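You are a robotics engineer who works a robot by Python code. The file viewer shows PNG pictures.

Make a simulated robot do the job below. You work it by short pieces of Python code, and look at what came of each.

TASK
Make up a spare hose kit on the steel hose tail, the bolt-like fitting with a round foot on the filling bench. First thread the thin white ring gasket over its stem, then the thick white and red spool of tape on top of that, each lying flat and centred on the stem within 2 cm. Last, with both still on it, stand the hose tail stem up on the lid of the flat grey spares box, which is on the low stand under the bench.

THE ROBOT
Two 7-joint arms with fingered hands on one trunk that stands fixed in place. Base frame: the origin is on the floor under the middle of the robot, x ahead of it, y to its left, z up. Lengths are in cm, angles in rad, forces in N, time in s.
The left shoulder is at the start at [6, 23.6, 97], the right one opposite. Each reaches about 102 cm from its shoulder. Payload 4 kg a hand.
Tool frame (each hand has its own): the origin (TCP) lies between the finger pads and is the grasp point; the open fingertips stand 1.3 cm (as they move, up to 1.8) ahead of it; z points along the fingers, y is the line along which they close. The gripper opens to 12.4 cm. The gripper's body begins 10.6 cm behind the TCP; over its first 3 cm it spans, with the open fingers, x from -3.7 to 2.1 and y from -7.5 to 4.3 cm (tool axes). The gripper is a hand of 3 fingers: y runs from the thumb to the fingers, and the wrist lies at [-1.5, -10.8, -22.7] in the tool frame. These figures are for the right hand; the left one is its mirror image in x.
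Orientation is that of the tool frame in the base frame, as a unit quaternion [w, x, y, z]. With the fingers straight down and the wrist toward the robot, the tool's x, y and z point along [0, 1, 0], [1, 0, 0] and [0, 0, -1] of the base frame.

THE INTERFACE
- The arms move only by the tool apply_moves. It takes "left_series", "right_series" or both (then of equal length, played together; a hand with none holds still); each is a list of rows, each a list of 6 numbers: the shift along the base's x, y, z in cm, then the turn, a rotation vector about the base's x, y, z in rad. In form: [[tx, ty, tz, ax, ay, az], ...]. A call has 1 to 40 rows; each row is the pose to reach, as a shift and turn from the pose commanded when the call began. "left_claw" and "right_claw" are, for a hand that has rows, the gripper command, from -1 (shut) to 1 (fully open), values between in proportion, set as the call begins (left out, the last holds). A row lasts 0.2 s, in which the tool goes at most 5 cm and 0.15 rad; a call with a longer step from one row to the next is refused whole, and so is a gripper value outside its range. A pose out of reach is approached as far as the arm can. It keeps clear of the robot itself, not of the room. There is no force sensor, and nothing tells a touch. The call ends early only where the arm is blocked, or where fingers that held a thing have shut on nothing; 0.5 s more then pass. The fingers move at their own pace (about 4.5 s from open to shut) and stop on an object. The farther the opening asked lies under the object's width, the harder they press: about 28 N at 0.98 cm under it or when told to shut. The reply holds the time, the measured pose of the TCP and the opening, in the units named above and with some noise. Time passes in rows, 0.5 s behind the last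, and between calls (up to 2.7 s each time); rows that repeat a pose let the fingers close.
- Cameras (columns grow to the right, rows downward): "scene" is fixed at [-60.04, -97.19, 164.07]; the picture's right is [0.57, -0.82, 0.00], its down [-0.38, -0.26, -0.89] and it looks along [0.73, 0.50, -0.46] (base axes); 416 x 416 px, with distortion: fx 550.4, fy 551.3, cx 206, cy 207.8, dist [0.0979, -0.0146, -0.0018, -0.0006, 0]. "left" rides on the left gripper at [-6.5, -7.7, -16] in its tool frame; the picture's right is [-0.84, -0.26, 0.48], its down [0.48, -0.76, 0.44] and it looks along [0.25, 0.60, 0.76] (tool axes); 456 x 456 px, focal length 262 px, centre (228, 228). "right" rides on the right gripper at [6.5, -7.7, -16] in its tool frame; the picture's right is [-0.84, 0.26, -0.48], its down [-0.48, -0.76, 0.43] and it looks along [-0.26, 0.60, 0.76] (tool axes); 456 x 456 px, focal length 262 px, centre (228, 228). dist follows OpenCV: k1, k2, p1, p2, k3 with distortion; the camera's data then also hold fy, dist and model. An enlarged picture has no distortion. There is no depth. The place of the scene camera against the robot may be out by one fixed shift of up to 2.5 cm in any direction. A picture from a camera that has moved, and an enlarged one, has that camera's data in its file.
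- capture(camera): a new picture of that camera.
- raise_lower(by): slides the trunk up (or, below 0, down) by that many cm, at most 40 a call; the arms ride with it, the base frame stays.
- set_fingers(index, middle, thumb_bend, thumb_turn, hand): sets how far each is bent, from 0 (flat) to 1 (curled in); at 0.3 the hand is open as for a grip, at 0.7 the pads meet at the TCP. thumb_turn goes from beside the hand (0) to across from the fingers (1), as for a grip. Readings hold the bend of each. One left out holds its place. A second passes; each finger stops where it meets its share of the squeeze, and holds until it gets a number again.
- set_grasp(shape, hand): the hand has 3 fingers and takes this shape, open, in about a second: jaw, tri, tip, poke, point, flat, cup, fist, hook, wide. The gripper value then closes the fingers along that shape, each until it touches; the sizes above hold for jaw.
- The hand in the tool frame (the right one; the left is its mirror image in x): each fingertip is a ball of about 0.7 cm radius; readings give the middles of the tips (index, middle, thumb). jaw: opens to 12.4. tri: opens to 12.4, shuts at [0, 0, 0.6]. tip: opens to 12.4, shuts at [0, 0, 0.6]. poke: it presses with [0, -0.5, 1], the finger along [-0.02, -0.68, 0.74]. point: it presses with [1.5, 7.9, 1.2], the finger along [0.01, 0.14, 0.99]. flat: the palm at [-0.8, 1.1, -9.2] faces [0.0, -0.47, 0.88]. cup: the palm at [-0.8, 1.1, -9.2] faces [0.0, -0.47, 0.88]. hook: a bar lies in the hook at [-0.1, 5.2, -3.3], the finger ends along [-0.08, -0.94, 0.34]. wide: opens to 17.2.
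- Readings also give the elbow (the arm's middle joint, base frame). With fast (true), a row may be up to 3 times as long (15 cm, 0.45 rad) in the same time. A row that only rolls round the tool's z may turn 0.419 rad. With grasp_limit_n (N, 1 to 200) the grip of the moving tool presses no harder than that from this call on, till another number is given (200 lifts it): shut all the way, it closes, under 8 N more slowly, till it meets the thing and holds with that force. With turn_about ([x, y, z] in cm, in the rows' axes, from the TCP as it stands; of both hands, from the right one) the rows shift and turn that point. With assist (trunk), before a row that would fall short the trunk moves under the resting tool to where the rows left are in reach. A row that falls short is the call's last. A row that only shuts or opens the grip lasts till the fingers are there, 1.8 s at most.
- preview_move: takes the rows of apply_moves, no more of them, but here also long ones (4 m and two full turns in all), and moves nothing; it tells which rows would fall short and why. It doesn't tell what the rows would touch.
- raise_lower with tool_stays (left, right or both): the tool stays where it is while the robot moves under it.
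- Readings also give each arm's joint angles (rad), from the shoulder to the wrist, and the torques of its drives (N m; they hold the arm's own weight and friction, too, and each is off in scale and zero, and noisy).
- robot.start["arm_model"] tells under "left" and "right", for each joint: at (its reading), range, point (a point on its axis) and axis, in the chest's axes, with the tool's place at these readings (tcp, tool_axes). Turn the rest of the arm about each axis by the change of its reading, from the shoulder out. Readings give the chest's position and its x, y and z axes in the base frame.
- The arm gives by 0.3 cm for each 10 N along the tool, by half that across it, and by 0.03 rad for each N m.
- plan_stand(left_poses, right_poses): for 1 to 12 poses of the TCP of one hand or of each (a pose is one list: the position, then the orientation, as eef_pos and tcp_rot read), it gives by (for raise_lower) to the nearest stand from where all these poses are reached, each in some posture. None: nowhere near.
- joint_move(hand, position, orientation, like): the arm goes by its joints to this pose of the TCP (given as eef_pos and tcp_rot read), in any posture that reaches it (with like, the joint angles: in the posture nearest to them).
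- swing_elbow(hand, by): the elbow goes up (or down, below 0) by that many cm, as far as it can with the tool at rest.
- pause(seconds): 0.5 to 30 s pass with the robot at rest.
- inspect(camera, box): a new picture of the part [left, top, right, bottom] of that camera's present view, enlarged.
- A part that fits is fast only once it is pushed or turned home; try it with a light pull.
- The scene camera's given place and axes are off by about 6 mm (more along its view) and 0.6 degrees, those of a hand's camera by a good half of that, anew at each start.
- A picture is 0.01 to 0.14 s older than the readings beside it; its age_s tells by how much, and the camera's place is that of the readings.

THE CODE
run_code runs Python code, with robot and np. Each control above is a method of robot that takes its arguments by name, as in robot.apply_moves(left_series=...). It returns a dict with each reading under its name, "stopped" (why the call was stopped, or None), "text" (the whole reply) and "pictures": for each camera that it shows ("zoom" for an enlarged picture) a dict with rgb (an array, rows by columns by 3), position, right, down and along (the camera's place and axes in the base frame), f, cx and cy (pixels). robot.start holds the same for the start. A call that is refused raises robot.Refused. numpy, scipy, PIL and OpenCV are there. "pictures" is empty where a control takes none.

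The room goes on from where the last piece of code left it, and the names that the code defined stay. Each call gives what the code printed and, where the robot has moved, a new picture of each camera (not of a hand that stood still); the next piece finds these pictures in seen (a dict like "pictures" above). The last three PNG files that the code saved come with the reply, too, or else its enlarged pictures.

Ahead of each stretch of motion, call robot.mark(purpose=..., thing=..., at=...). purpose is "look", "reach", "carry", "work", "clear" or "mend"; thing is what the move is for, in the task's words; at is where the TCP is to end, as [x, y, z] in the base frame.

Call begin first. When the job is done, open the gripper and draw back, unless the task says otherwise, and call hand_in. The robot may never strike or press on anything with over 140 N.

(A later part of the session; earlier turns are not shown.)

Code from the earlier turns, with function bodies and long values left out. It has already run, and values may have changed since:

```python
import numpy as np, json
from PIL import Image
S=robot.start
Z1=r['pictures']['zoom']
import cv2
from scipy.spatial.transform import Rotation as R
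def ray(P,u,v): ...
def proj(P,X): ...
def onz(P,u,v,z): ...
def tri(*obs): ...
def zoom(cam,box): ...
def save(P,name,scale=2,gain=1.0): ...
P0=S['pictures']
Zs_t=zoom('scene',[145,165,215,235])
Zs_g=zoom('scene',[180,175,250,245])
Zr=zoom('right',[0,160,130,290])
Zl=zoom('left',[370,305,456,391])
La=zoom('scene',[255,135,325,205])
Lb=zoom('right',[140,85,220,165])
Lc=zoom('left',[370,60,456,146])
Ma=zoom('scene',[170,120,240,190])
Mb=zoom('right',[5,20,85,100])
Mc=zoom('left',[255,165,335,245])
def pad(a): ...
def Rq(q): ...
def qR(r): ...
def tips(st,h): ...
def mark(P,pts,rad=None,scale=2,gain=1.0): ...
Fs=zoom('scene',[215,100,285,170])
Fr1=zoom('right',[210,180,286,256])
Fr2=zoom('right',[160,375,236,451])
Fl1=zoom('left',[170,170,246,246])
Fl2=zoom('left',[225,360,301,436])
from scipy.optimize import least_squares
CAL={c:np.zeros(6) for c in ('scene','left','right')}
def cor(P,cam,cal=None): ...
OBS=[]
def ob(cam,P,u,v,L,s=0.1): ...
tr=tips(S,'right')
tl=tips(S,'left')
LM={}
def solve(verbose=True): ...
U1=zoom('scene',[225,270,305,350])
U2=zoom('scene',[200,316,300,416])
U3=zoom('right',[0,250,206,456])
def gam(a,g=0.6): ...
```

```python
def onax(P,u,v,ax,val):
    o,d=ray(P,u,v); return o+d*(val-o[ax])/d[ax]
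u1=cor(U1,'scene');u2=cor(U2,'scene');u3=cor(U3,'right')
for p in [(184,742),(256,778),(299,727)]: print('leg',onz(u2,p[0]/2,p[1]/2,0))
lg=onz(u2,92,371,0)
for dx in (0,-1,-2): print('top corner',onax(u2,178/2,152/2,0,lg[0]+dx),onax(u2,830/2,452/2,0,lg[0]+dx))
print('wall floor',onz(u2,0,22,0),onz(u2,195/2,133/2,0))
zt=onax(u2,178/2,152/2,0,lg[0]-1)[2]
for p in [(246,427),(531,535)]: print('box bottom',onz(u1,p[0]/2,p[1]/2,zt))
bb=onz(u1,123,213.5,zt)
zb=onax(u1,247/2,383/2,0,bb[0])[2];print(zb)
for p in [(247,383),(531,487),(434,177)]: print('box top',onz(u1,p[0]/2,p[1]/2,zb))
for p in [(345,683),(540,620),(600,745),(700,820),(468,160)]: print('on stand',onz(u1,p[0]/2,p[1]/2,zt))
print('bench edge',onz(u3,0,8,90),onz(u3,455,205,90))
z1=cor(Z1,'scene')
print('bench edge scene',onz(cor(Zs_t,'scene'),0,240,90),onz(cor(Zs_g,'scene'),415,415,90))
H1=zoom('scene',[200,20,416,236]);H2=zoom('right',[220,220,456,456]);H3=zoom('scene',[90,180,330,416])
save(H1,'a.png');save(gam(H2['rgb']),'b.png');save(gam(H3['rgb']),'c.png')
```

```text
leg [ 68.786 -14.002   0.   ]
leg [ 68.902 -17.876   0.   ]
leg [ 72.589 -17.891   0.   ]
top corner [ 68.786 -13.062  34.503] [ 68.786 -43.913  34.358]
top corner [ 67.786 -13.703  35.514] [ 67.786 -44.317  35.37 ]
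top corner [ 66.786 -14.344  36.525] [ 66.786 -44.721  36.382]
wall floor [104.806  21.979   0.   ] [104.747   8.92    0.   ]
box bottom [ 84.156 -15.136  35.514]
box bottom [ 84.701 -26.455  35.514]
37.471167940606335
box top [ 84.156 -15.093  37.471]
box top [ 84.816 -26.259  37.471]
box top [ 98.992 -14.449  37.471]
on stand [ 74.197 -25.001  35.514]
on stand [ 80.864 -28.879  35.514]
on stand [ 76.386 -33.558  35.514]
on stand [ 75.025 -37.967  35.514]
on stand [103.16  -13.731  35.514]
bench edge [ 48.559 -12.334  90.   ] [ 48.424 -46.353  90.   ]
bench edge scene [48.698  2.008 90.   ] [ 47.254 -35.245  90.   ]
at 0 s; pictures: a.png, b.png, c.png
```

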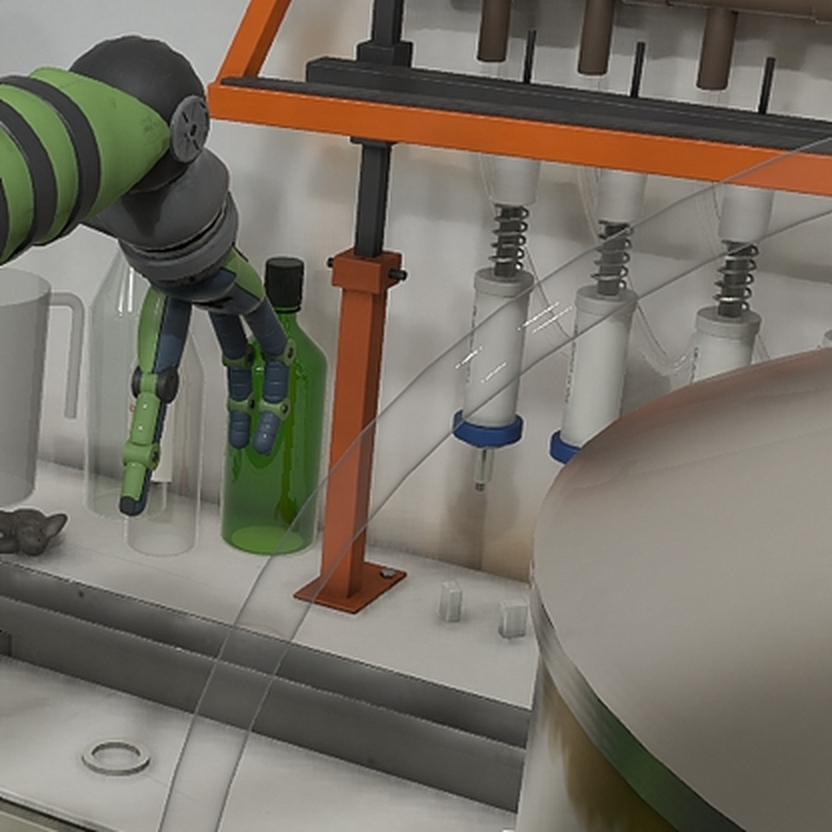

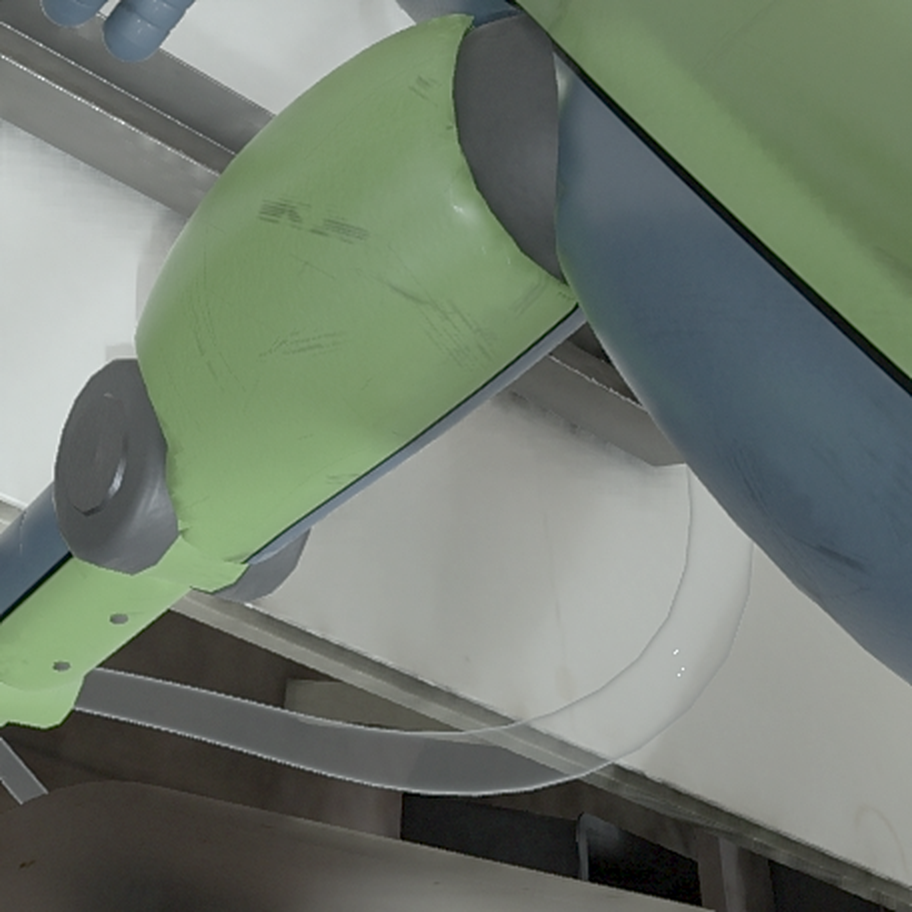

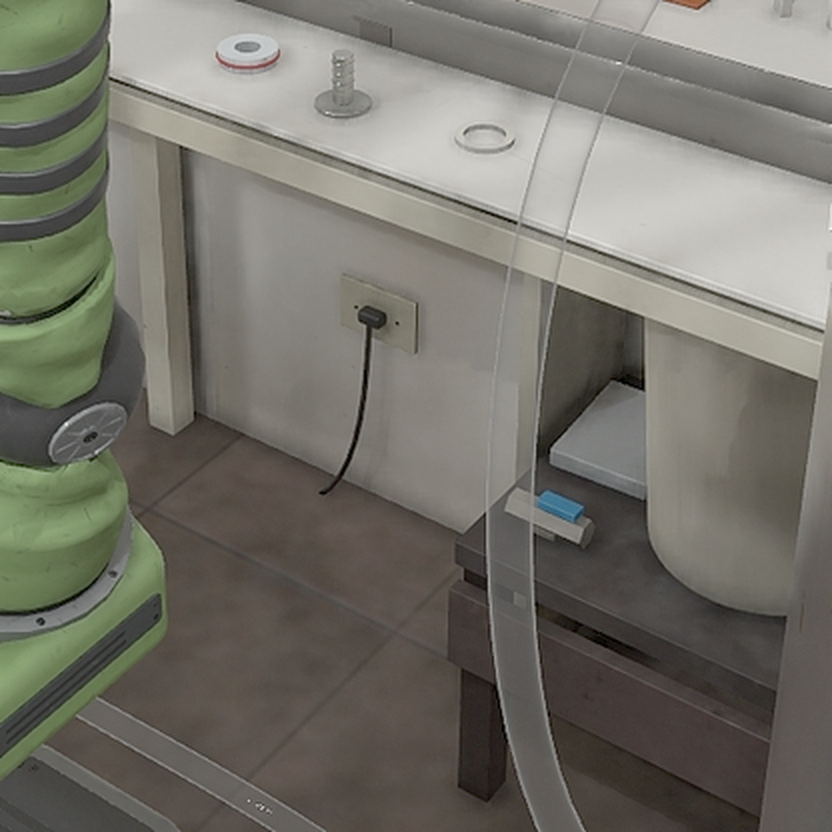

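```python
h1=cor(H1,'scene');h2=cor(H2,'right');h3=cor(H3,'scene')
sc=[(h1,830,175),(h1,720,215),(h1,620,265),(h1,530,325),(h1,440,400),(h1,370,475),(h1,300,570),(h1,245,670),(h1,205,760),(h3,570,130),(h3,535,270),(h3,515,400),(h3,510,520),(h3,515,640),(h3,535,760),(h3,560,830)]
dirs=np.array([ray(P,u/2,v/2)[1] for P,u,v in sc]);o1=h1['position']
tt=np.linspace(0,len(sc)-1,1500);D=np.stack([np.interp(tt,range(len(sc)),dirs[:,k]) for k in range(3)],1)
for u,v in [(720,540),(712,620),(670,685),(580,735),(460,764),(330,750),(200,716),(85,689)]:
    o,d=ray(h2,u/2,v/2);n=np.cross(d,o-o1);n/=np.linalg.norm(n);e=D@n
    for i in np.where(np.sign(e[:-1])!=np.sign(e[1:]))[0]:
        t=np.linalg.lstsq(np.stack([d,-D[i]],1),o1-o,rcond=None)[0];print((u,v),o+t[0]*d)
# tank
rim=[(830,350),(740,365),(660,392),(590,440),(548,495),(533,560),(545,620),(590,680),(660,750),(760,825)]
def rt(x):
    out=[np.linalg.norm(onz(h1,u/2,v/2,x[2])[:2]-x[:2])-x[3] for u,v in rim]
    for u,v in [(230,803),(680,906)]:
        o,d=ray(h2,u/2,v/2);dd=d[:2]/np.linalg.norm(d[:2]);w=x[:2]-o[:2];out.append(abs(dd[0]*w[1]-dd[1]*w[0])-x[3])
    return out
s=least_squares(rt,[10,-90,125,25]);print('tank',s.x,s.fun)
# apron
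for p in [(110,118),(515,268),(815,378)]: print('apron low',onax(h3,p[0]/2,p[1]/2,0,48.5),onax(h3,p[0]/2,p[1]/2,0,49.5))
for p in [(0,78),(856,438)]: print('apron low from right cam',[onz(u3,p[0]/2,p[1]/2,z) for z in (83,85)])
print('panel',onax(u1,468/2,160/2,0,104.8),[onax(u1,205/2,400/2,1,y) for y in (-13,-12)],onax(u1,142/2,470/2,0,84.5))
zr=cor(Zr,'right')
print('trough foot',onz(zr,180,0,90),onz(zr,455,148,90),'top',tri((zr,764/2,91/2),(cor(Zs_g,'scene'),(1545-832)/2,143/2)))
r=robot.preview_move(right_series=[[12,12.6,-25,0,0,0]]);print(r)
print(robot.plan_stand(right_poses=[[88,-20.5,42,0,.7071,.7071,0]]))
```

```text
(720, 540) [ 44.49  -48.354 123.351]
(712, 620) [ 43.153 -48.325 123.024]
(670, 685) [ 42.026 -48.027 122.31 ]
(580, 735) [ 41.017 -47.436 120.916]
(460, 764) [ 40.182 -46.536 119.053]
(330, 750) [ 39.919 -45.348 116.931]
(200, 716) [ 40.005 -44.154 114.235]
(85, 689) [ 40.032 -42.903 111.438]
tank [  13.634 -100.266  138.266   29.756] [-0.185  0.201  0.189 -0.154 -0.192 -0.019  0.188  0.024 -0.008 -0.046
  0.042 -0.04 ]
apron low [48.5   11.459 85.236] [49.5   12.442 84.5  ]
apron low [ 48.5   -31.134  84.911] [ 49.5   -30.54   84.172]
apron low [ 48.5   -56.416  84.81 ] [ 49.5   -56.052  84.071]
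apron low from right cam [array([ 48.33, -11.28,  83.  ]), array([ 47.909, -11.937,  85.   ])]
apron low from right cam [array([ 48.183, -47.018,  83.   ]), array([ 47.768, -46.316,  85.   ])]
panel [104.8   -12.906  34.214] [array([ 84.843, -13.   ,  35.336]), array([ 86.594, -12.   ,  33.771])] [ 84.5   -10.66   31.293]
trough foot [66.584 -7.863 90.   ] [ 66.583 -22.897  90.   ] top (array([ 68.102, -18.253,  93.854]), [0.832084480222648, 0.8320844802226333])
{'stopped': None, 'text': 'every row is in reach\nright fingertips at the last pose, as now bent (base frame): [[63.6, -22.1, 94.2], [63.6, -23.8, 94.2], [49.8, -22.9, 94.5]]', 'every row is in reach': '', 'right fingertips at the last pose, as now bent (base frame)': [[63.6, -22.1, 94.2], [63.6, -23.8, 94.2], [49.8, -22.9, 94.5]], 'pictures': {}}
{'stopped': None, 'text': 'by: -30.0', 'by': -30.0, 'pictures': {}}
at 0 s; pictures: scene
```

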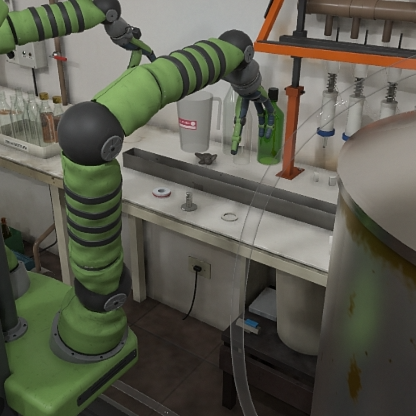

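```python
AM=S['arm_model']
def fk(h,q,chest=(0,0,97)):
    m=AM[h];Rm=np.eye(3);t=np.zeros(3);pts=[];axs=[]
    for i in range(7):
        p=np.array(m['point'][i]);a=np.array(m['axis'][i]);a=a/np.linalg.norm(a)
        pts.append(Rm@p+t);axs.append(Rm@a)
        Ri=R.from_rotvec(a*(q[i]-m['at'][i])).as_matrix()
        t=t+Rm@(p-Ri@p);Rm=Rm@Ri
    c=np.array(chest,float)
    return Rm@np.array(m['tcp'])+t+c, Rm@np.array(m['tool_axes']).T, np.array(pts)+c, np.array(axs)
def ikstep(h,q,p,Rt,chest,n=30):
    q=np.array(q,float);lo,hi=np.array(AM[h]['range']).T
    for _ in range(n):
        x,Rm,pts,axs=fk(h,q,chest)
        e=np.r_[(p-x)/100,R.from_matrix(Rt@Rm.T).as_rotvec()]
        if np.abs(e).max()<1e-5:break
        J=np.vstack([np.cross(axs,(x-pts)/100).T,axs.T])
        dq=J.T@np.linalg.solve(J@J.T+1e-5*np.eye(6),e)
        dq*=min(1,0.2/np.abs(dq).max())
        q=np.clip(q+dq,lo+.02,hi-.02)
    return q,np.abs(e).max()
DOWN=np.array([[0,1,0],[1,0,0],[0,0,-1.]]).T
def ori(pitch=0,yaw=0,roll=0): # pitch>0: fingers point forward
    return (R.from_euler('z',yaw,degrees=True)*R.from_euler('y',-pitch,degrees=True)*R.from_euler('x',roll,degrees=True)).as_matrix()@DOWN
def sim(h,q,way,verbose=True):
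    x,Rm,_,_=fk(h,q,(0,0,way[0][2]));cz=way[0][2];out=[]
    for p,Rt,c in way:
        p=np.array(p,float);rv=R.from_matrix(Rt@Rm.T).as_rotvec()
        for s in np.linspace(0,1,16)[1:]:
            ch=(0,0,cz+(c-cz)*s)
            q,e=ikstep(h,q,x+(p-x)*s,R.from_rotvec(rv*s).as_matrix()@Rm,ch);out.append((q,ch))
        x,Rm,cz=p,Rt,c
        pts=fk(h,q,(0,0,c))[2]
        if verbose: print(p,c,'q',q.round(2),'elb',pts[3].round(1),'wr',pts[5].round(1),'err %.3f'%e)
    return out
for pitch in (0,20,35):
    print('pitch',pitch);O=ori(pitch)
    sim('right',S['right_joint angles'],[((57,-22.8,92),DOWN,97),((55,-9.8,95),O,97),((40,-15,99),O,97),((40,-15,66),O,64),((60,-20,52),O,64),((75,-20,47),O,64),((89,-20.5,42.5),O,64)])
```

```text
pitch 0
[ 57.  -22.8  92. ] 97 q [ 0.36  0.19  0.54  2.13 -1.2   0.49  1.02] elb [ 16.6 -38.5 132.5] wr [ 46.2 -24.3 114.7] err 0.000
[55.  -9.8 95. ] 97 q [ 0.11  0.28  0.63  2.1  -1.26  0.75  1.3 ] elb [ 20.  -35.6 132.4] wr [ 44.2 -11.3 117.7] err 0.000
[ 40. -15.  99.] 97 q [ 0.11 -0.26  0.59  2.42 -0.77  0.61  0.95] elb [ -0.9 -34.2 135. ] wr [ 29.2 -16.5 121.7] err 0.000
[ 40. -15.  66.] 64 q [ 0.11 -0.26  0.59  2.42 -0.77  0.61  0.95] elb [ -0.9 -34.2 102. ] wr [ 29.2 -16.5  88.7] err 0.000
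[ 60. -20.  52.] 64 q [ 0.3   0.4   0.49  2.11 -1.59  0.52  1.39] elb [ 24.1 -39.   96. ] wr [ 49.2 -21.5  74.7] err 0.000
[ 75. -20.  47.] 64 q [ 0.26  0.77  0.47  1.62 -1.49  0.58  1.1 ] elb [ 35.4 -38.1  86.7] wr [ 64.2 -21.5  69.7] err 0.000
[ 89.  -20.5  42.5] 64 q [ 0.21  1.18  0.56  0.92 -1.28  0.71  0.6 ] elb [ 43.5 -33.1  73.4] wr [ 78.2 -22.   65.2] err 0.000
pitch 20
[ 57.  -22.8  92. ] 97 q [ 0.36  0.19  0.54  2.13 -1.2   0.49  1.02] elb [ 16.6 -38.5 132.5] wr [ 46.2 -24.3 114.7] err 0.000
[55.  -9.8 95. ] 97 q [ 0.09  0.21  0.64  2.35 -1.95  0.77  1.99] elb [ 17.6 -35.4 133.3] wr [ 37.1 -11.3 112.6] err 0.000
[ 40. -15.  99.] 97 q [ 0.05 -0.41  0.6   2.55 -1.5   0.46  1.71] elb [ -6.8 -33.8 133.5] wr [ 23.4 -16.2 120.5] err 0.095
[ 40. -15.  66.] 64 q [ 0.05 -0.41  0.6   2.55 -1.5   0.46  1.71] elb [ -6.9 -33.7 100.5] wr [ 23.4 -16.2  87.5] err 0.095
[ 60. -20.  52.] 64 q [ 0.27  0.36  0.42  2.36 -2.54  0.69  2.3 ] elb [ 23.1 -38.8  96.7] wr [ 42.1 -21.5  69.6] err 0.000
[ 75. -20.  47.] 64 q [ 0.22  0.7   0.33  1.9  -2.52  0.58  2.14] elb [ 33.8 -37.8  88.8] wr [ 57.1 -21.5  64.6] err 0.000
[ 89.  -20.5  42.5] 64 q [ 0.1   1.    0.17  1.33 -2.3   0.34  1.91] elb [ 41.4 -32.4  80.1] wr [ 71.1 -22.   60.1] err 0.000
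pitch 35
[ 57.  -22.8  92. ] 97 q [ 0.36  0.19  0.54  2.13 -1.2   0.49  1.02] elb [ 16.6 -38.5 132.5] wr [ 46.2 -24.3 114.7] err 0.000
[55.  -9.8 95. ] 97 q [ 0.11  0.28  0.66  2.5  -2.36  1.06  2.34] elb [ 19.8 -35.5 132.5] wr [ 33.2 -11.3 107.4] err 0.000
[ 40. -15.  99.] 97 q [ 0.04 -0.57  0.64  2.55 -2.06  0.53  2.31] elb [-12.7 -32.8 131.2] wr [ 19.4 -15.6 122.8] err 0.267
[ 40. -15.  66.] 64 q [ 0.03 -0.56  0.64  2.55 -2.06  0.53  2.31] elb [-12.7 -32.8  98.2] wr [ 19.4 -15.6  89.8] err 0.267
[ 60. -20.  52.] 64 q [ 0.38  0.47  0.49  2.48 -2.84  1.09  2.5 ] elb [ 26.  -40.9  93.9] wr [ 38.2 -21.5  64.4] err 0.039
[ 75. -20.  47.] 64 q [ 0.73  1.02  0.95  2.02 -2.84  1.01  1.9 ] elb [ 34.1 -49.8  74.6] wr [ 53.2 -21.5  59.4] err 0.038
[ 89.  -20.5  42.5] 64 q [ 0.58  1.26  0.91  1.49 -2.84  0.75  1.75] elb [ 39.9 -44.3  67.1] wr [ 67.2 -22.   54.9] err 0.038
at 0 s; pictures: none, as the robot has not moved
```

```python
CMD={h:[np.array(S[h+'_eef_pos'],float),Rq(S[h+'_tcp_rot']).as_matrix()] for h in ('left','right')}
from scipy.interpolate import BSpline
def curve(pts,n=400):
    pts=np.array(pts,float);k=min(2,len(pts)-1)
    kn=np.r_[[0]*k,np.linspace(0,1,len(pts)-k+1),[1]*k]
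    c=BSpline(kn,pts,k)(np.linspace(0,1,n));s=np.r_[0,np.cumsum(np.linalg.norm(np.diff(c,axis=0),axis=1))]
    return c,s
def ease(n):
    m=min(3,max(1,n//3));v=np.array([min(1,(i+1)/(m+1),(n-i)/(m+1.5)) for i in range(n)]);return np.cumsum(v)/v.sum()
def rows(h,way,Rt=None,step=3.0,n=None):
    p0,R0=CMD[h];c,s=curve([p0]+list(way))
    rv=np.zeros(3) if Rt is None else R.from_matrix(Rt@R0.T).as_rotvec()
    if n is None:
        n=1
        while True:
            d=np.diff(np.r_[0,ease(n)]).max()
            if d*s[-1]<=step and d*np.linalg.norm(rv)<=0.11:break
            n+=1
    return [[float(np.interp(f*s[-1],s,c[:,k])-p0[k]) for k in range(3)]+[float(a) for a in rv*f] for f in ease(n)]
def rep(r,hs=('right',)):
    print('t',r.get('t'),'stopped',r['stopped'],'chest',r.get('chest position'))
    for h in hs:
        print(h,r[h+'_eef_pos'],'cmd',CMD[h][0],r[h+'_tcp_rot'],'w',r[h+'_gripper_width'],'elbow',r[h+'_elbow'])
        print(' tips',r[h+'_fingertips'],'bend',r[h+'_bend']);print(' base tips',tips(r,h).round(2).tolist())
        print(' q',r[h+'_joint angles'],'tau',r[h+'_joint torques'])
LOG=[]
def run(right=None,left=None,**kw):
    global last
    a={}
    if right is not None:a['right_series']=right
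    if left is not None:a['left_series']=left
    r=robot.apply_moves(**a,**kw)
    for h,s in (('right',right),('left',left)):
        if s is not None:
            CMD[h]=[CMD[h][0]+np.array(s[-1][:3]),R.from_rotvec(s[-1][3:]).as_matrix()@CMD[h][1]]
    last=r;LOG.append(r);rep(r,[h for h,s in (('right',right),('left',left)) if s is not None])
    if r['stopped']:print(r['text'])
    return r
def claw(w): return float(np.clip(w/6.2-1,-1,1))
g=LM['gasket']
robot.mark(purpose='reach',thing='thin white ring gasket',at=[float(g[0]),float(g[1]),91.8])
r=run(right=rows('right',[(g[0],g[1],106),(g[0],g[1],96)],DOWN,step=3.5),right_claw=claw(7.0))
```

```text
t 3.6 stopped None chest [0.11, 0.01, 96.91]
right [56.95, -22.92, 96.2] cmd [ 56.94  -22.777  96.   ] [-0.001, 0.707, 0.707, 0.0] w 7.06 elbow [14.19, -37.58, 133.49]
 tips [[0.86, 4.2, 0.51], [-0.98, 4.17, 0.52], [0.01, -4.35, 0.59]] bend [0.47, 0.48, 0.47, 1.0]
 base tips [[61.15, -22.06, 95.69], [61.12, -23.9, 95.67], [52.6, -22.91, 95.62]]
 q [0.319, 0.117, 0.52, 2.082, -0.984, 0.543, 0.824] tau [-3.89, -13.33, 4.31, -7.77, -0.06, -0.43, 0.06]
at 4 s; pictures: scene, right
```

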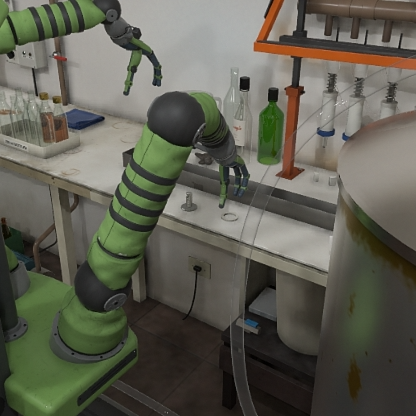

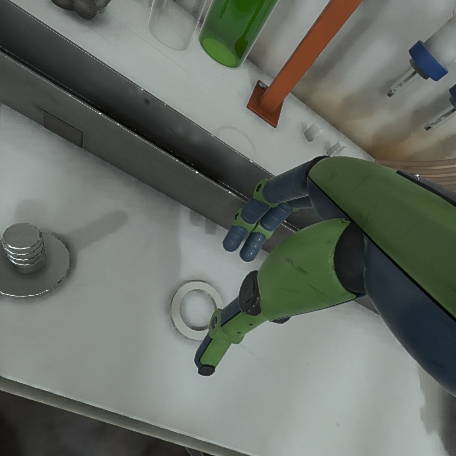

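```python
A1=zoom('right',[160,270,240,350]);A2=zoom('right',[0,215,90,305]);A3=zoom('right',[225,65,305,145])
A4=zoom('scene',[190,160,260,230]);A5=zoom('scene',[105,45,175,115]);A6=zoom('right',[205,200,281,276])
save(np.hstack([A1['rgb'],A2['rgb']]),'a.png',2,1.3)
Image.fromarray(np.hstack([mark(cor(A3,'right'),[LM['p1'],LM['p2'],LM['p3'],LM['b1']],gain=1.4),mark(cor(A6,'right'),tips(last,'right'),0.7,gain=1.6)])).save('b.png')
Image.fromarray(np.hstack([mark(cor(A4,'scene'),tips(last,'right'),0.7,gain=1.4),mark(cor(A5,'scene'),tips(last,'left'),0.7,gain=1.4)])).save('c.png')
print(proj(cor(A1,'right'),LM['gasket'])*2,proj(cor(A2,'right'),[LM['stem'],LM['foot']])*2+[912,0])
print(A1['position'],A1['along'],np.array(last['right_eef_pos'])+Rq(last['right_tcp_rot']).apply([6.5,-7.7,-16]))
print(last['text'])
```

```text
[[449.648 430.54 ]] [[1146.775  189.219]
 [1214.423  465.239]]
[ 49.22 -16.36 112.29] [ 0.594 -0.255 -0.763] [ 49.273 -16.443 112.22 ]
t: 3.6
left_eef_pos: [62.61, 13.08, 120.56]
left_tcp_rot: [-0.001, 0.707, 0.707, -0.001]
left_gripper_width: 12.38
left_shape: jaw
left_bend: [0.3, 0.3, 0.3, 0.98]
left_fingertips: [[-0.77, 6.89, 0.53], [0.91, 6.97, 0.48], [-0.03, -6.92, 0.18]]
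left_joint angles: [-0.48, 0.276, 0.012, 1.314, -0.618, 1.143, 0.517]
left_joint torques: [-5.78, -15.75, 2.47, -9.81, -0.34, -0.58, 0.19]
left_elbow: [18.76, 29.82, 133.98]
right_eef_pos: [56.95, -22.92, 96.2]
right_tcp_rot: [-0.001, 0.707, 0.707, 0.0]
right_gripper_width: 7.06
right_shape: jaw
right_bend: [0.47, 0.48, 0.47, 1.0]
right_fingertips: [[0.86, 4.2, 0.51], [-0.98, 4.17, 0.52], [0.01, -4.35, 0.59]]
right_joint angles: [0.319, 0.117, 0.52, 2.082, -0.984, 0.543, 0.824]
right_joint torques: [-3.89, -13.33, 4.31, -7.77, -0.06, -0.43, 0.06]
right_elbow: [14.19, -37.58, 133.49]
right joints allow a turn about the tool's z of: [3.491, -0.175]
trunk travel left (down, up): [-33.3, 25.7]
chest position: [0.11, 0.01, 96.91]
chest axes: [[1.0, 0.0, -0.0016], [0.0, 1.0, 0.0003], [0.0016, -0.0003, 1.0]]
at 4 s; pictures: a.png, b.png, c.png
```

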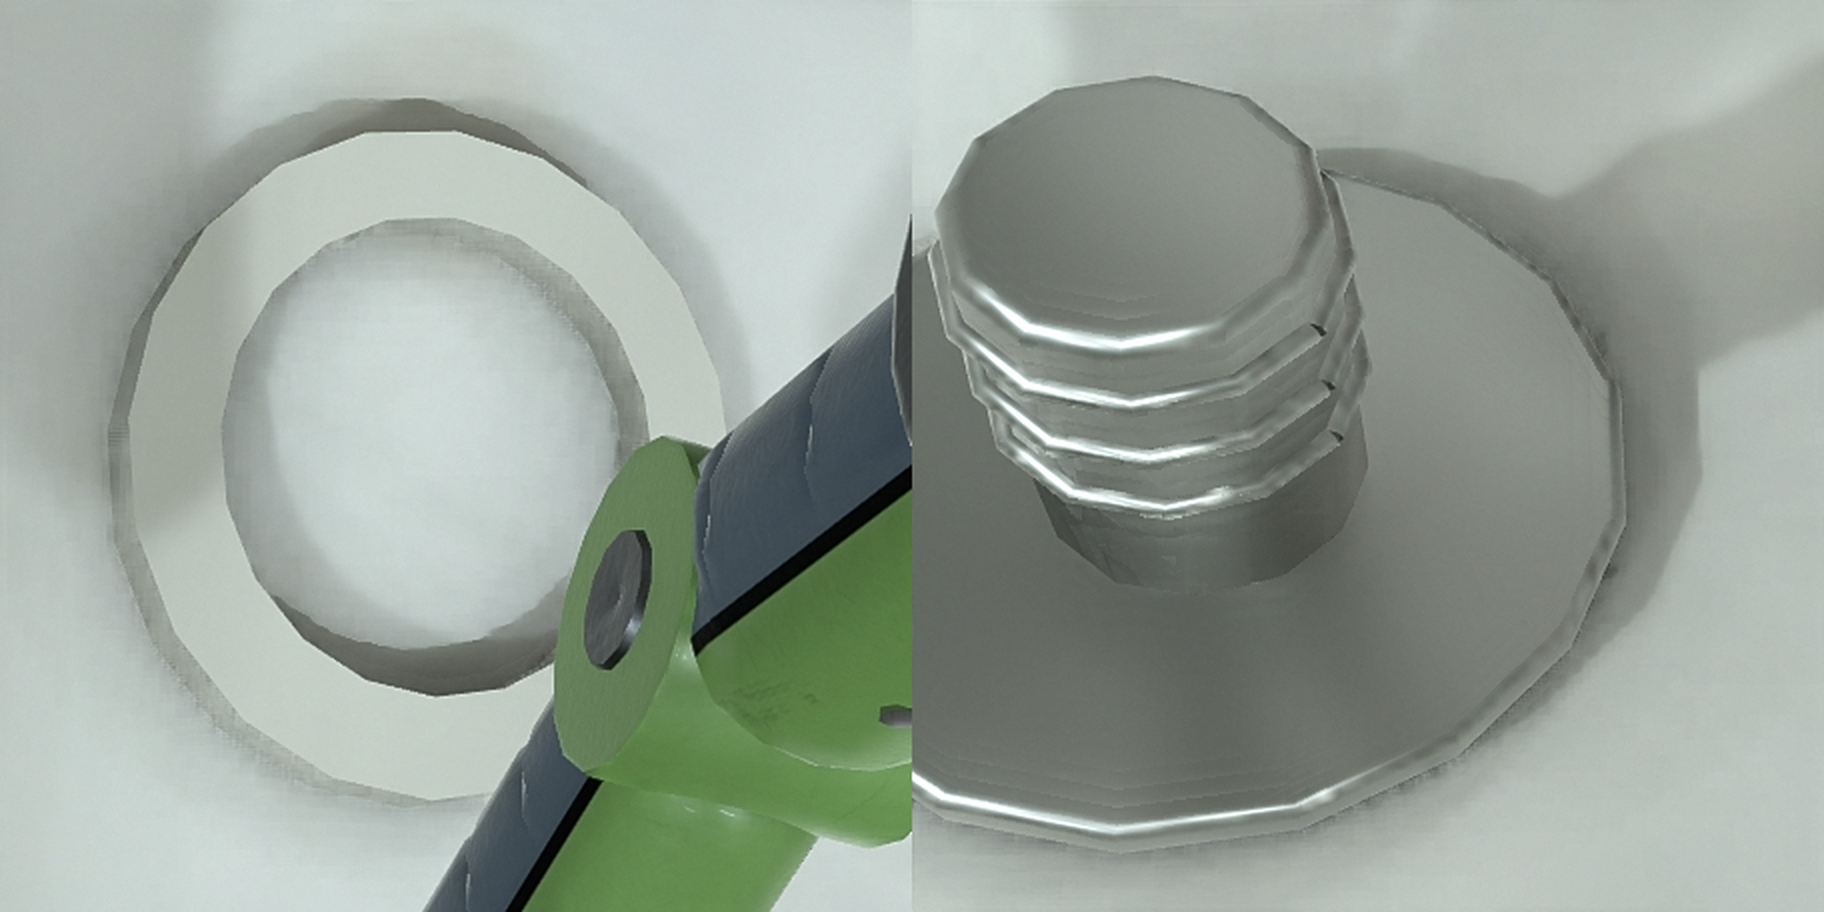

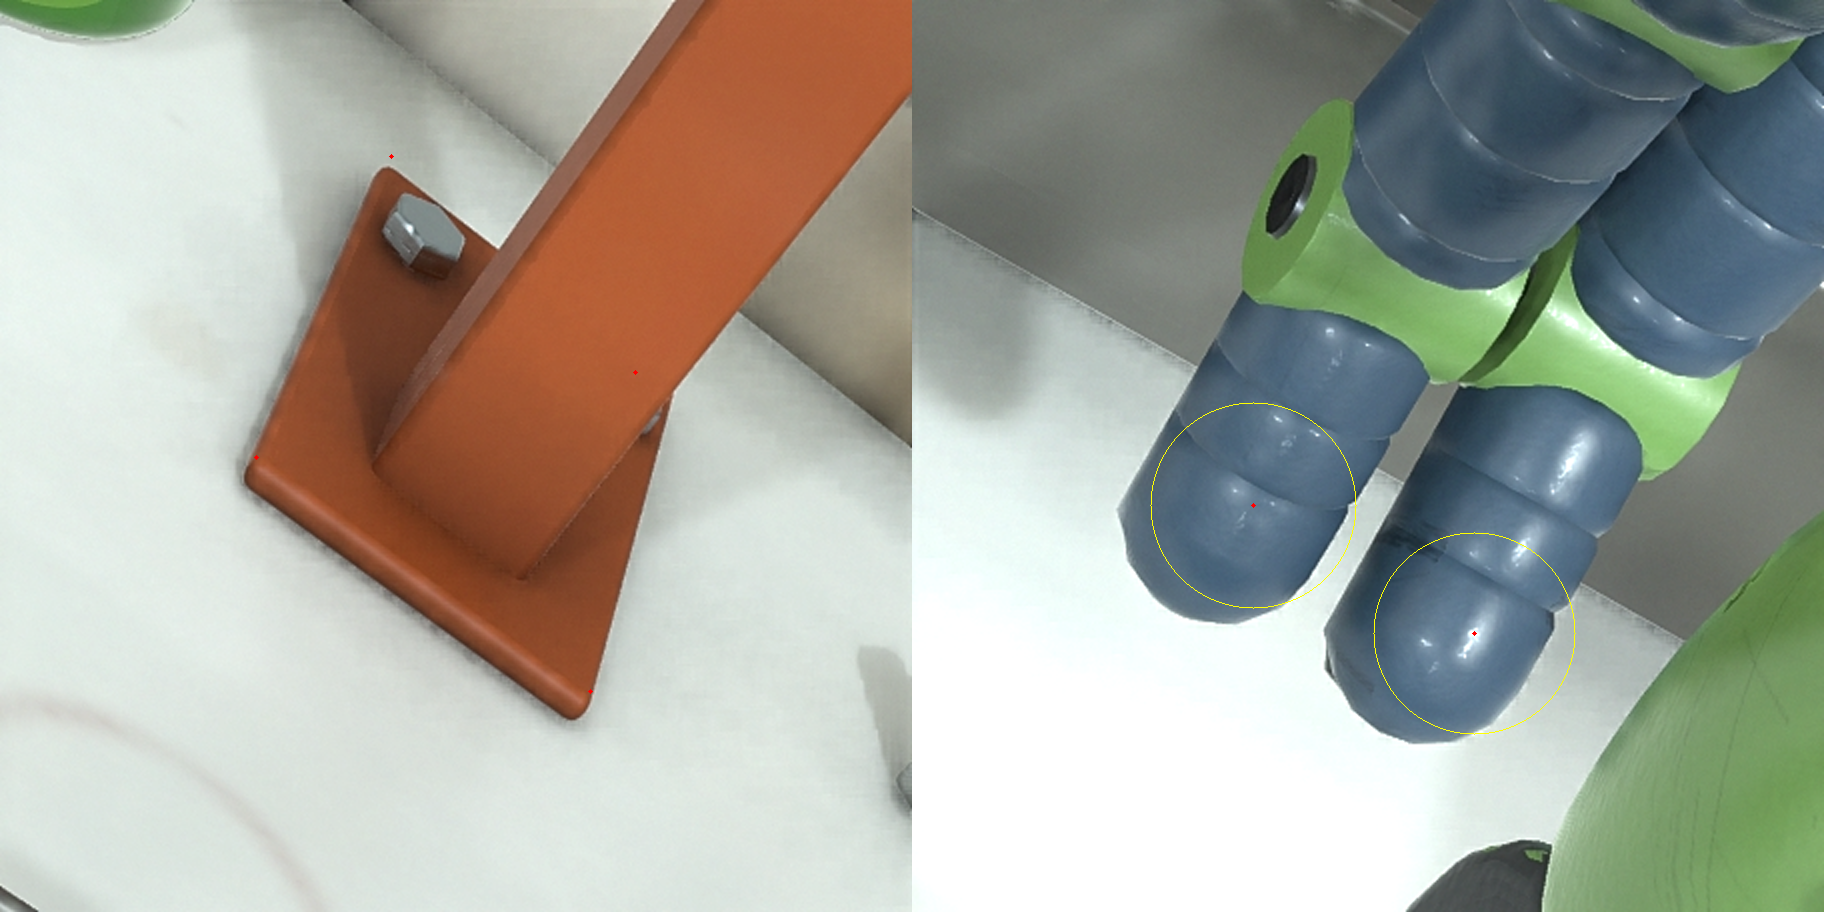

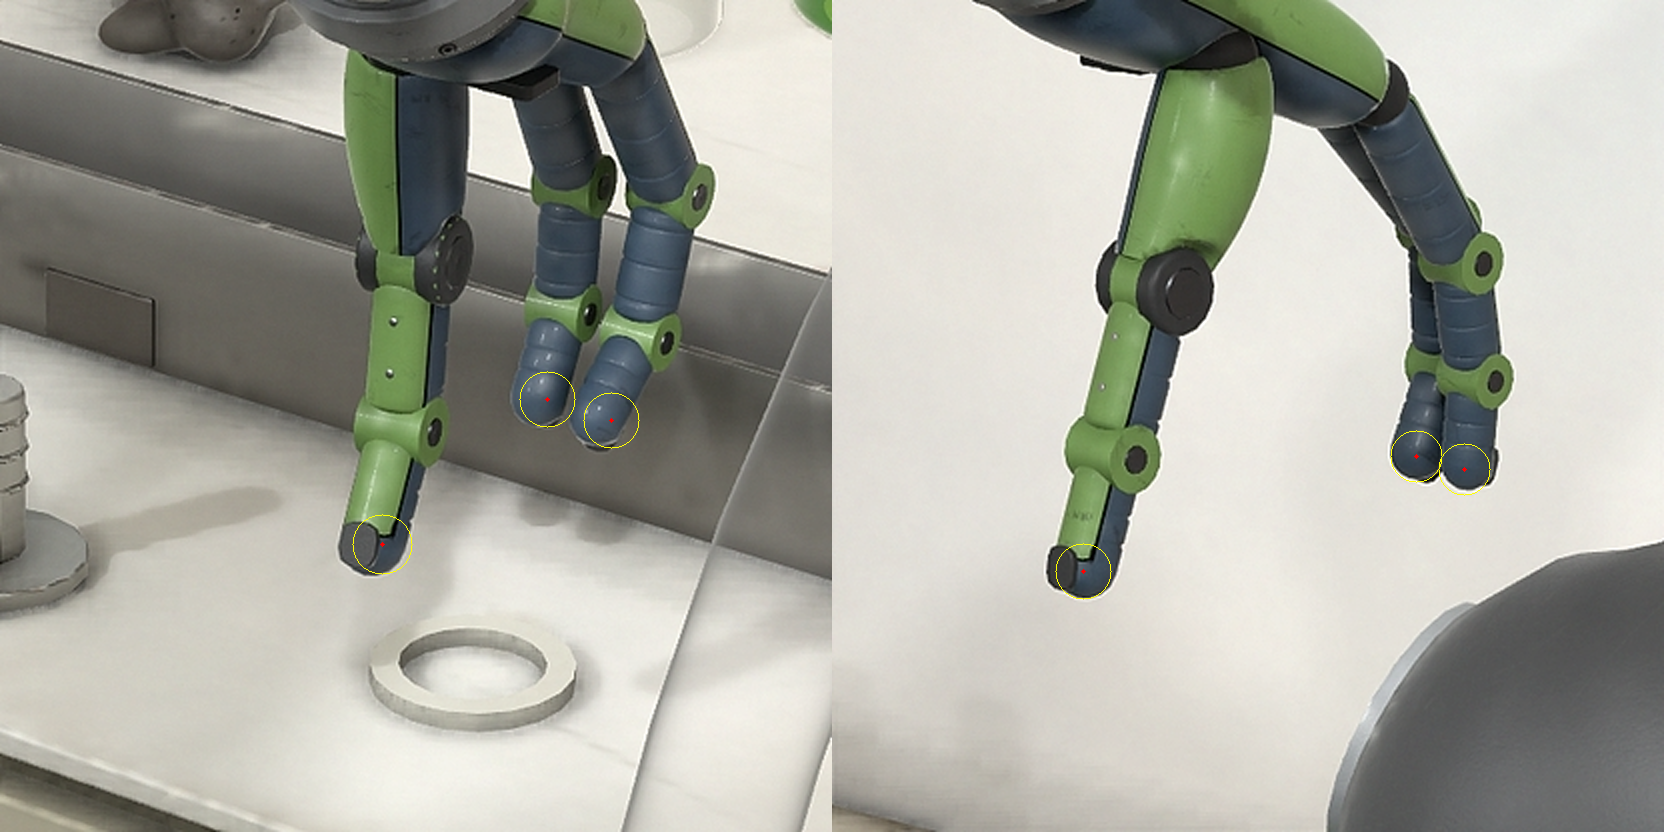

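```python
def circ(P,cam,pts,z,off=0,sc=2):
    Q=cor(P,cam);X=np.array([onz(Q,(u-off)/sc,v/sc,z)[:2] for u,v in pts])
    s=least_squares(lambda x:np.linalg.norm(X-x[:2],axis=1)-x[2],np.r_[X.mean(0),1])
    c=np.r_[s.x[:2],z];print('circle',c,'d %.2f'%(2*s.x[2]),'rms %.3f'%s.fun.std())
    return proj(Q,c)[0]
c=circ(A1,'right',[(365,132),(456,130),(545,157),(620,211),(681,289),(718,384),(433,800),(332,777),(245,718),(178,634),(138,531),(131,422),(152,319),(204,229),(279,165)],90.48);ob('right',A1,*c,'gasket',.06)
circ(A1,'right',[(391,219),(457,218),(520,238),(575,277),(619,334),(645,402),(507,687),(438,695),(367,679),(305,639),(257,579),(229,507),(222,429),(238,356),(274,291),(328,244)],90.48)
c=circ(A2,'right',[(1152,77),(1245,96),(1312,150),(1320,215),(1290,283),(1218,331),(1122,348),(1028,331),(960,283),(938,210),(976,140),(1057,91)],94.95,912);ob('right',A2,*c,'stem',.06)
c=circ(A2,'right',[(1325,172),(1443,203),(1550,278),(1612,385),(1617,515),(1567,638),(1455,741),(1298,808),(1118,831),(945,803)],90.5,912);ob('right',A2,*c,'foot',.06)
ob('right',A3,248/2,470/2,'p1');ob('right',A3,582/2,708/2,'p2');ob('right',A3,385/2,168/2,'p3')
ob('right',A3,430/2,226/2,'b2');ob('left',Lc,1020-912,206,'b2')
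tr=tips(last,'right');tl=tips(last,'left')
ob('right',A6,(1224-912)/2,521/2,tr[0],.1);ob('right',A6,(1432-912)/2,642/2,tr[1],.1)
ob('scene',A4,539/2,397/2,tr[0]);ob('scene',A4,600/2,419/2,tr[1]);ob('scene',A4,377/2,546/2,tr[2])
ob('scene',A5,(1417-832)/2,455/2,tl[1]);ob('scene',A5,(1465-832)/2,464/2,tl[0]);ob('scene',A5,(1088-832)/2,570/2,tl[2])
for i in range(3,9): OBS[i]=OBS[i][:5]+(0.13,)
solve()
```

```text
circle [ 56.814 -22.781  90.48 ] d 4.97 rms 0.011
circle [ 56.809 -22.787  90.48 ] d 3.56 rms 0.004
circle [54.868 -9.849 94.95 ] d 1.71 rms 0.010
circle [54.838 -9.863 90.5  ] d 4.87 rms 0.018
scene [-1.485 -1.508 -1.624] [-0.241 -0.102 -0.395] sd [0.312 0.283 0.316]
left [ 0.092  0.381 -0.261] [-0.076  0.108  0.048] sd [0.11  0.129 0.176]
right [-0.377 -0.377 -0.19 ] [ 0.05  -0.103  0.175] sd [0.066 0.083 0.105]
b1 [ 98.231 -24.662  90.694] sd [0.406 0.155 0.251]
b2 [ 98.287 -20.669  90.687] sd [0.335 0.14  0.219]
foot [54.916 -9.892 90.426] sd [0.105 0.103 0.168]
gasket [ 56.934 -22.933  90.456] sd [0.093 0.067 0.128]
m1 [85.516  5.803 92.812] sd [0.227 0.128 0.211]
m2 [85.745 10.344 92.453] sd [0.225 0.138 0.184]
p1 [ 90.279 -19.689  90.076] sd [0.201 0.093 0.142]
p2 [ 90.243 -25.549  90.184] sd [0.198 0.096 0.138]
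p3 [100.202 -19.736  90.137] sd [0.283 0.119 0.189]
spool [57.089  2.253 91.328] sd [0.147 0.126 0.152]
stem [54.968 -9.881 94.935] sd [0.115 0.112 0.169]
res [0.1 0.7 1.5 1.1 1.7 1.3 0.4 0.3 0.5 0.  0.  0.1 0.8 0.3 0.6 0.1 0.6 0.1
 0.  0.4 0.4 0.2 0.9 0.2 0.2 0.4 0.3 0.4 0.2 0.4 0.2 0.2 0.4 0.2 0.5 0.1
 0.4 0.8 0.2 0.2 0.2 0.6 1.3 0.8 1.5 1.2 0.4 0.5 0.8]
at 4 s; pictures: none, as the robot has not moved
```

```python
p=CMD['right'][0]
r=run(right=rows('right',[(p[0],p[1],91.17)],step=1.5),right_claw=claw(6.2))
B1=zoom('scene',[195,175,265,245]);B2=zoom('right',[160,225,300,365])
Image.fromarray(mark(cor(B1,'scene'),tips(last,'right'),0.7,gain=1.3)).save('a.png');save(B2,'b.png',2,1.3)
```

```text
t 5.0 stopped None chest [0.11, 0.01, 96.91]
right [56.85, -22.82, 91.35] cmd [ 56.94  -22.777  91.17 ] [-0.002, 0.708, 0.706, 0.0] w 6.13 elbow [16.42, -38.1, 132.78]
 tips [[0.81, 3.78, 0.53], [-0.9, 3.85, 0.49], [-0.02, -3.9, 0.62]] bend [0.5, 0.5, 0.5, 1.0]
 base tips [[60.63, -22.02, 90.81], [60.7, -23.73, 90.85], [52.95, -22.83, 90.74]]
 q [0.288, 0.18, 0.456, 2.152, -1.21, 0.471, 1.04] tau [-4.64, -12.98, 3.87, -6.81, -0.16, -0.35, 0.06]
at 5 s; pictures: scene, right, a.png, b.png
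```

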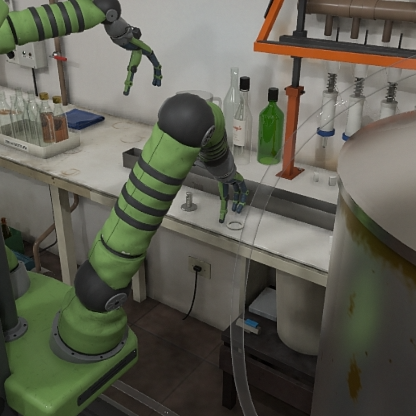

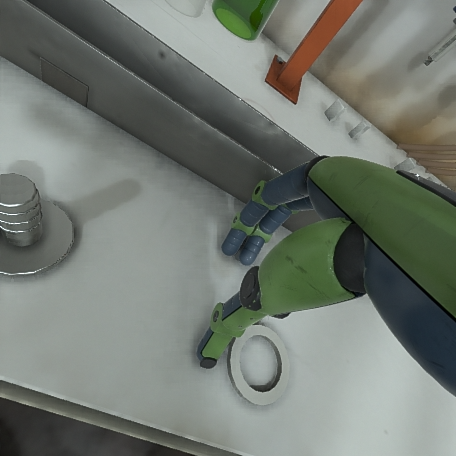

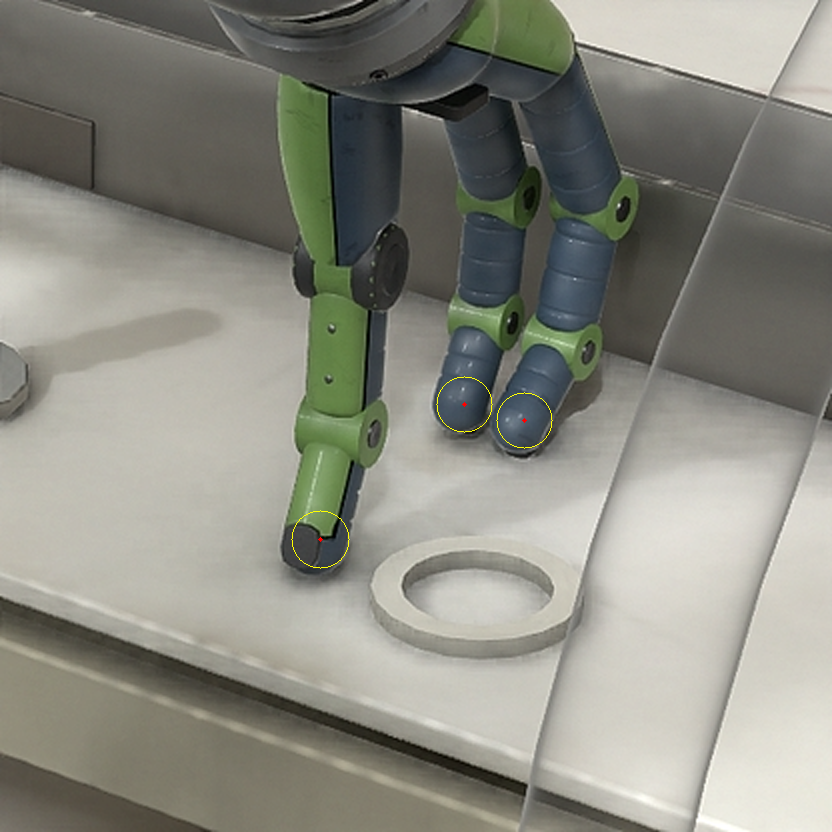

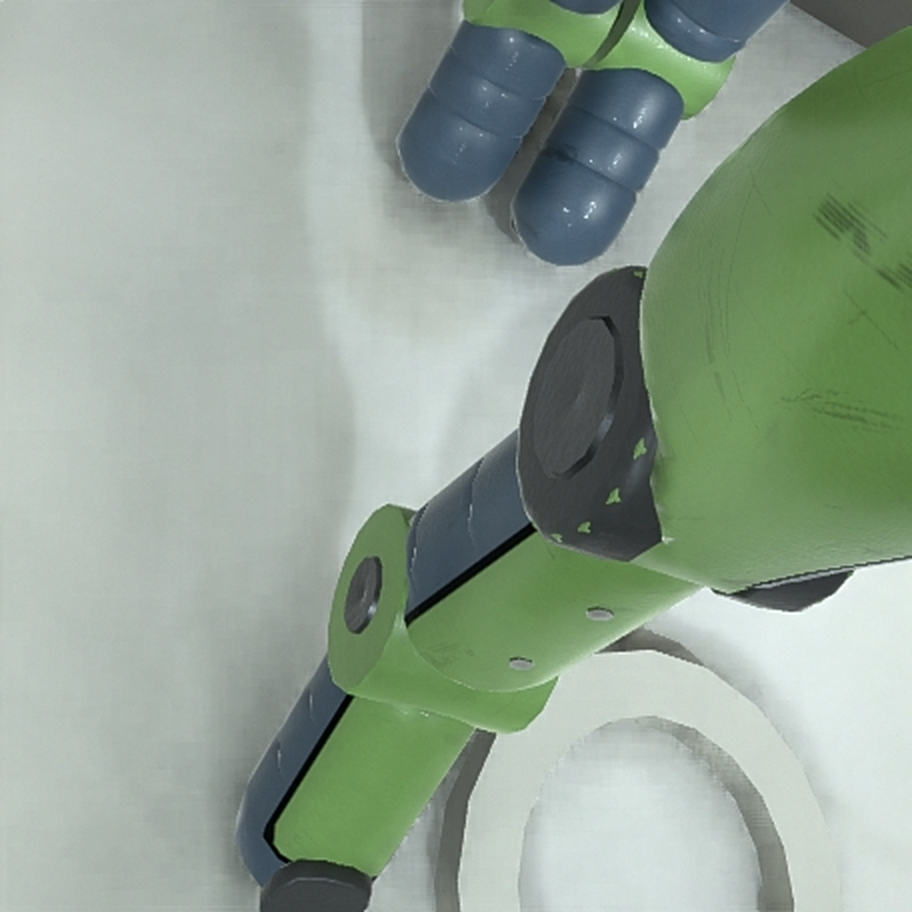

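```python
print(last['text'])
C1=zoom('right',[210,315,306,411]);C2=zoom('scene',[195,175,265,245]);C3=zoom('right',[0,165,116,281])
save(np.hstack([C1['rgb'],C3['rgb']]),'a.png',2,1.2);save(C2,'b.png',2,1.2)
r=robot.capture(camera='right');print(r['text'])
```

```text
t: 5.0
left_eef_pos: [62.6, 13.08, 120.56]
left_tcp_rot: [-0.001, 0.707, 0.707, -0.001]
left_gripper_width: 12.38
left_shape: jaw
left_bend: [0.3, 0.3, 0.3, 0.98]
left_fingertips: [[-0.77, 6.89, 0.53], [0.91, 6.97, 0.48], [-0.03, -6.92, 0.18]]
left_joint angles: [-0.48, 0.276, 0.012, 1.314, -0.618, 1.143, 0.517]
left_joint torques: [-5.76, -15.98, 2.57, -9.73, -0.32, -0.58, 0.19]
left_elbow: [18.76, 29.82, 133.98]
right_eef_pos: [56.85, -22.82, 91.35]
right_tcp_rot: [-0.002, 0.708, 0.706, 0.0]
right_gripper_width: 6.13
right_shape: jaw
right_bend: [0.5, 0.5, 0.5, 1.0]
right_fingertips: [[0.81, 3.78, 0.53], [-0.9, 3.85, 0.49], [-0.02, -3.9, 0.62]]
right_joint angles: [0.288, 0.18, 0.456, 2.152, -1.21, 0.471, 1.04]
right_joint torques: [-4.64, -12.98, 3.87, -6.81, -0.16, -0.35, 0.06]
right_elbow: [16.42, -38.1, 132.78]
right joints allow a turn about the tool's z of: [3.491, -0.175]
trunk travel left (down, up): [-33.3, 25.7]
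chest position: [0.11, 0.01, 96.91]
chest axes: [[1.0, 0.0, -0.0017], [0.0, 1.0, 0.0003], [0.0017, -0.0003, 1.0]]
taken
at 5 s; pictures: a.png, b.png
```

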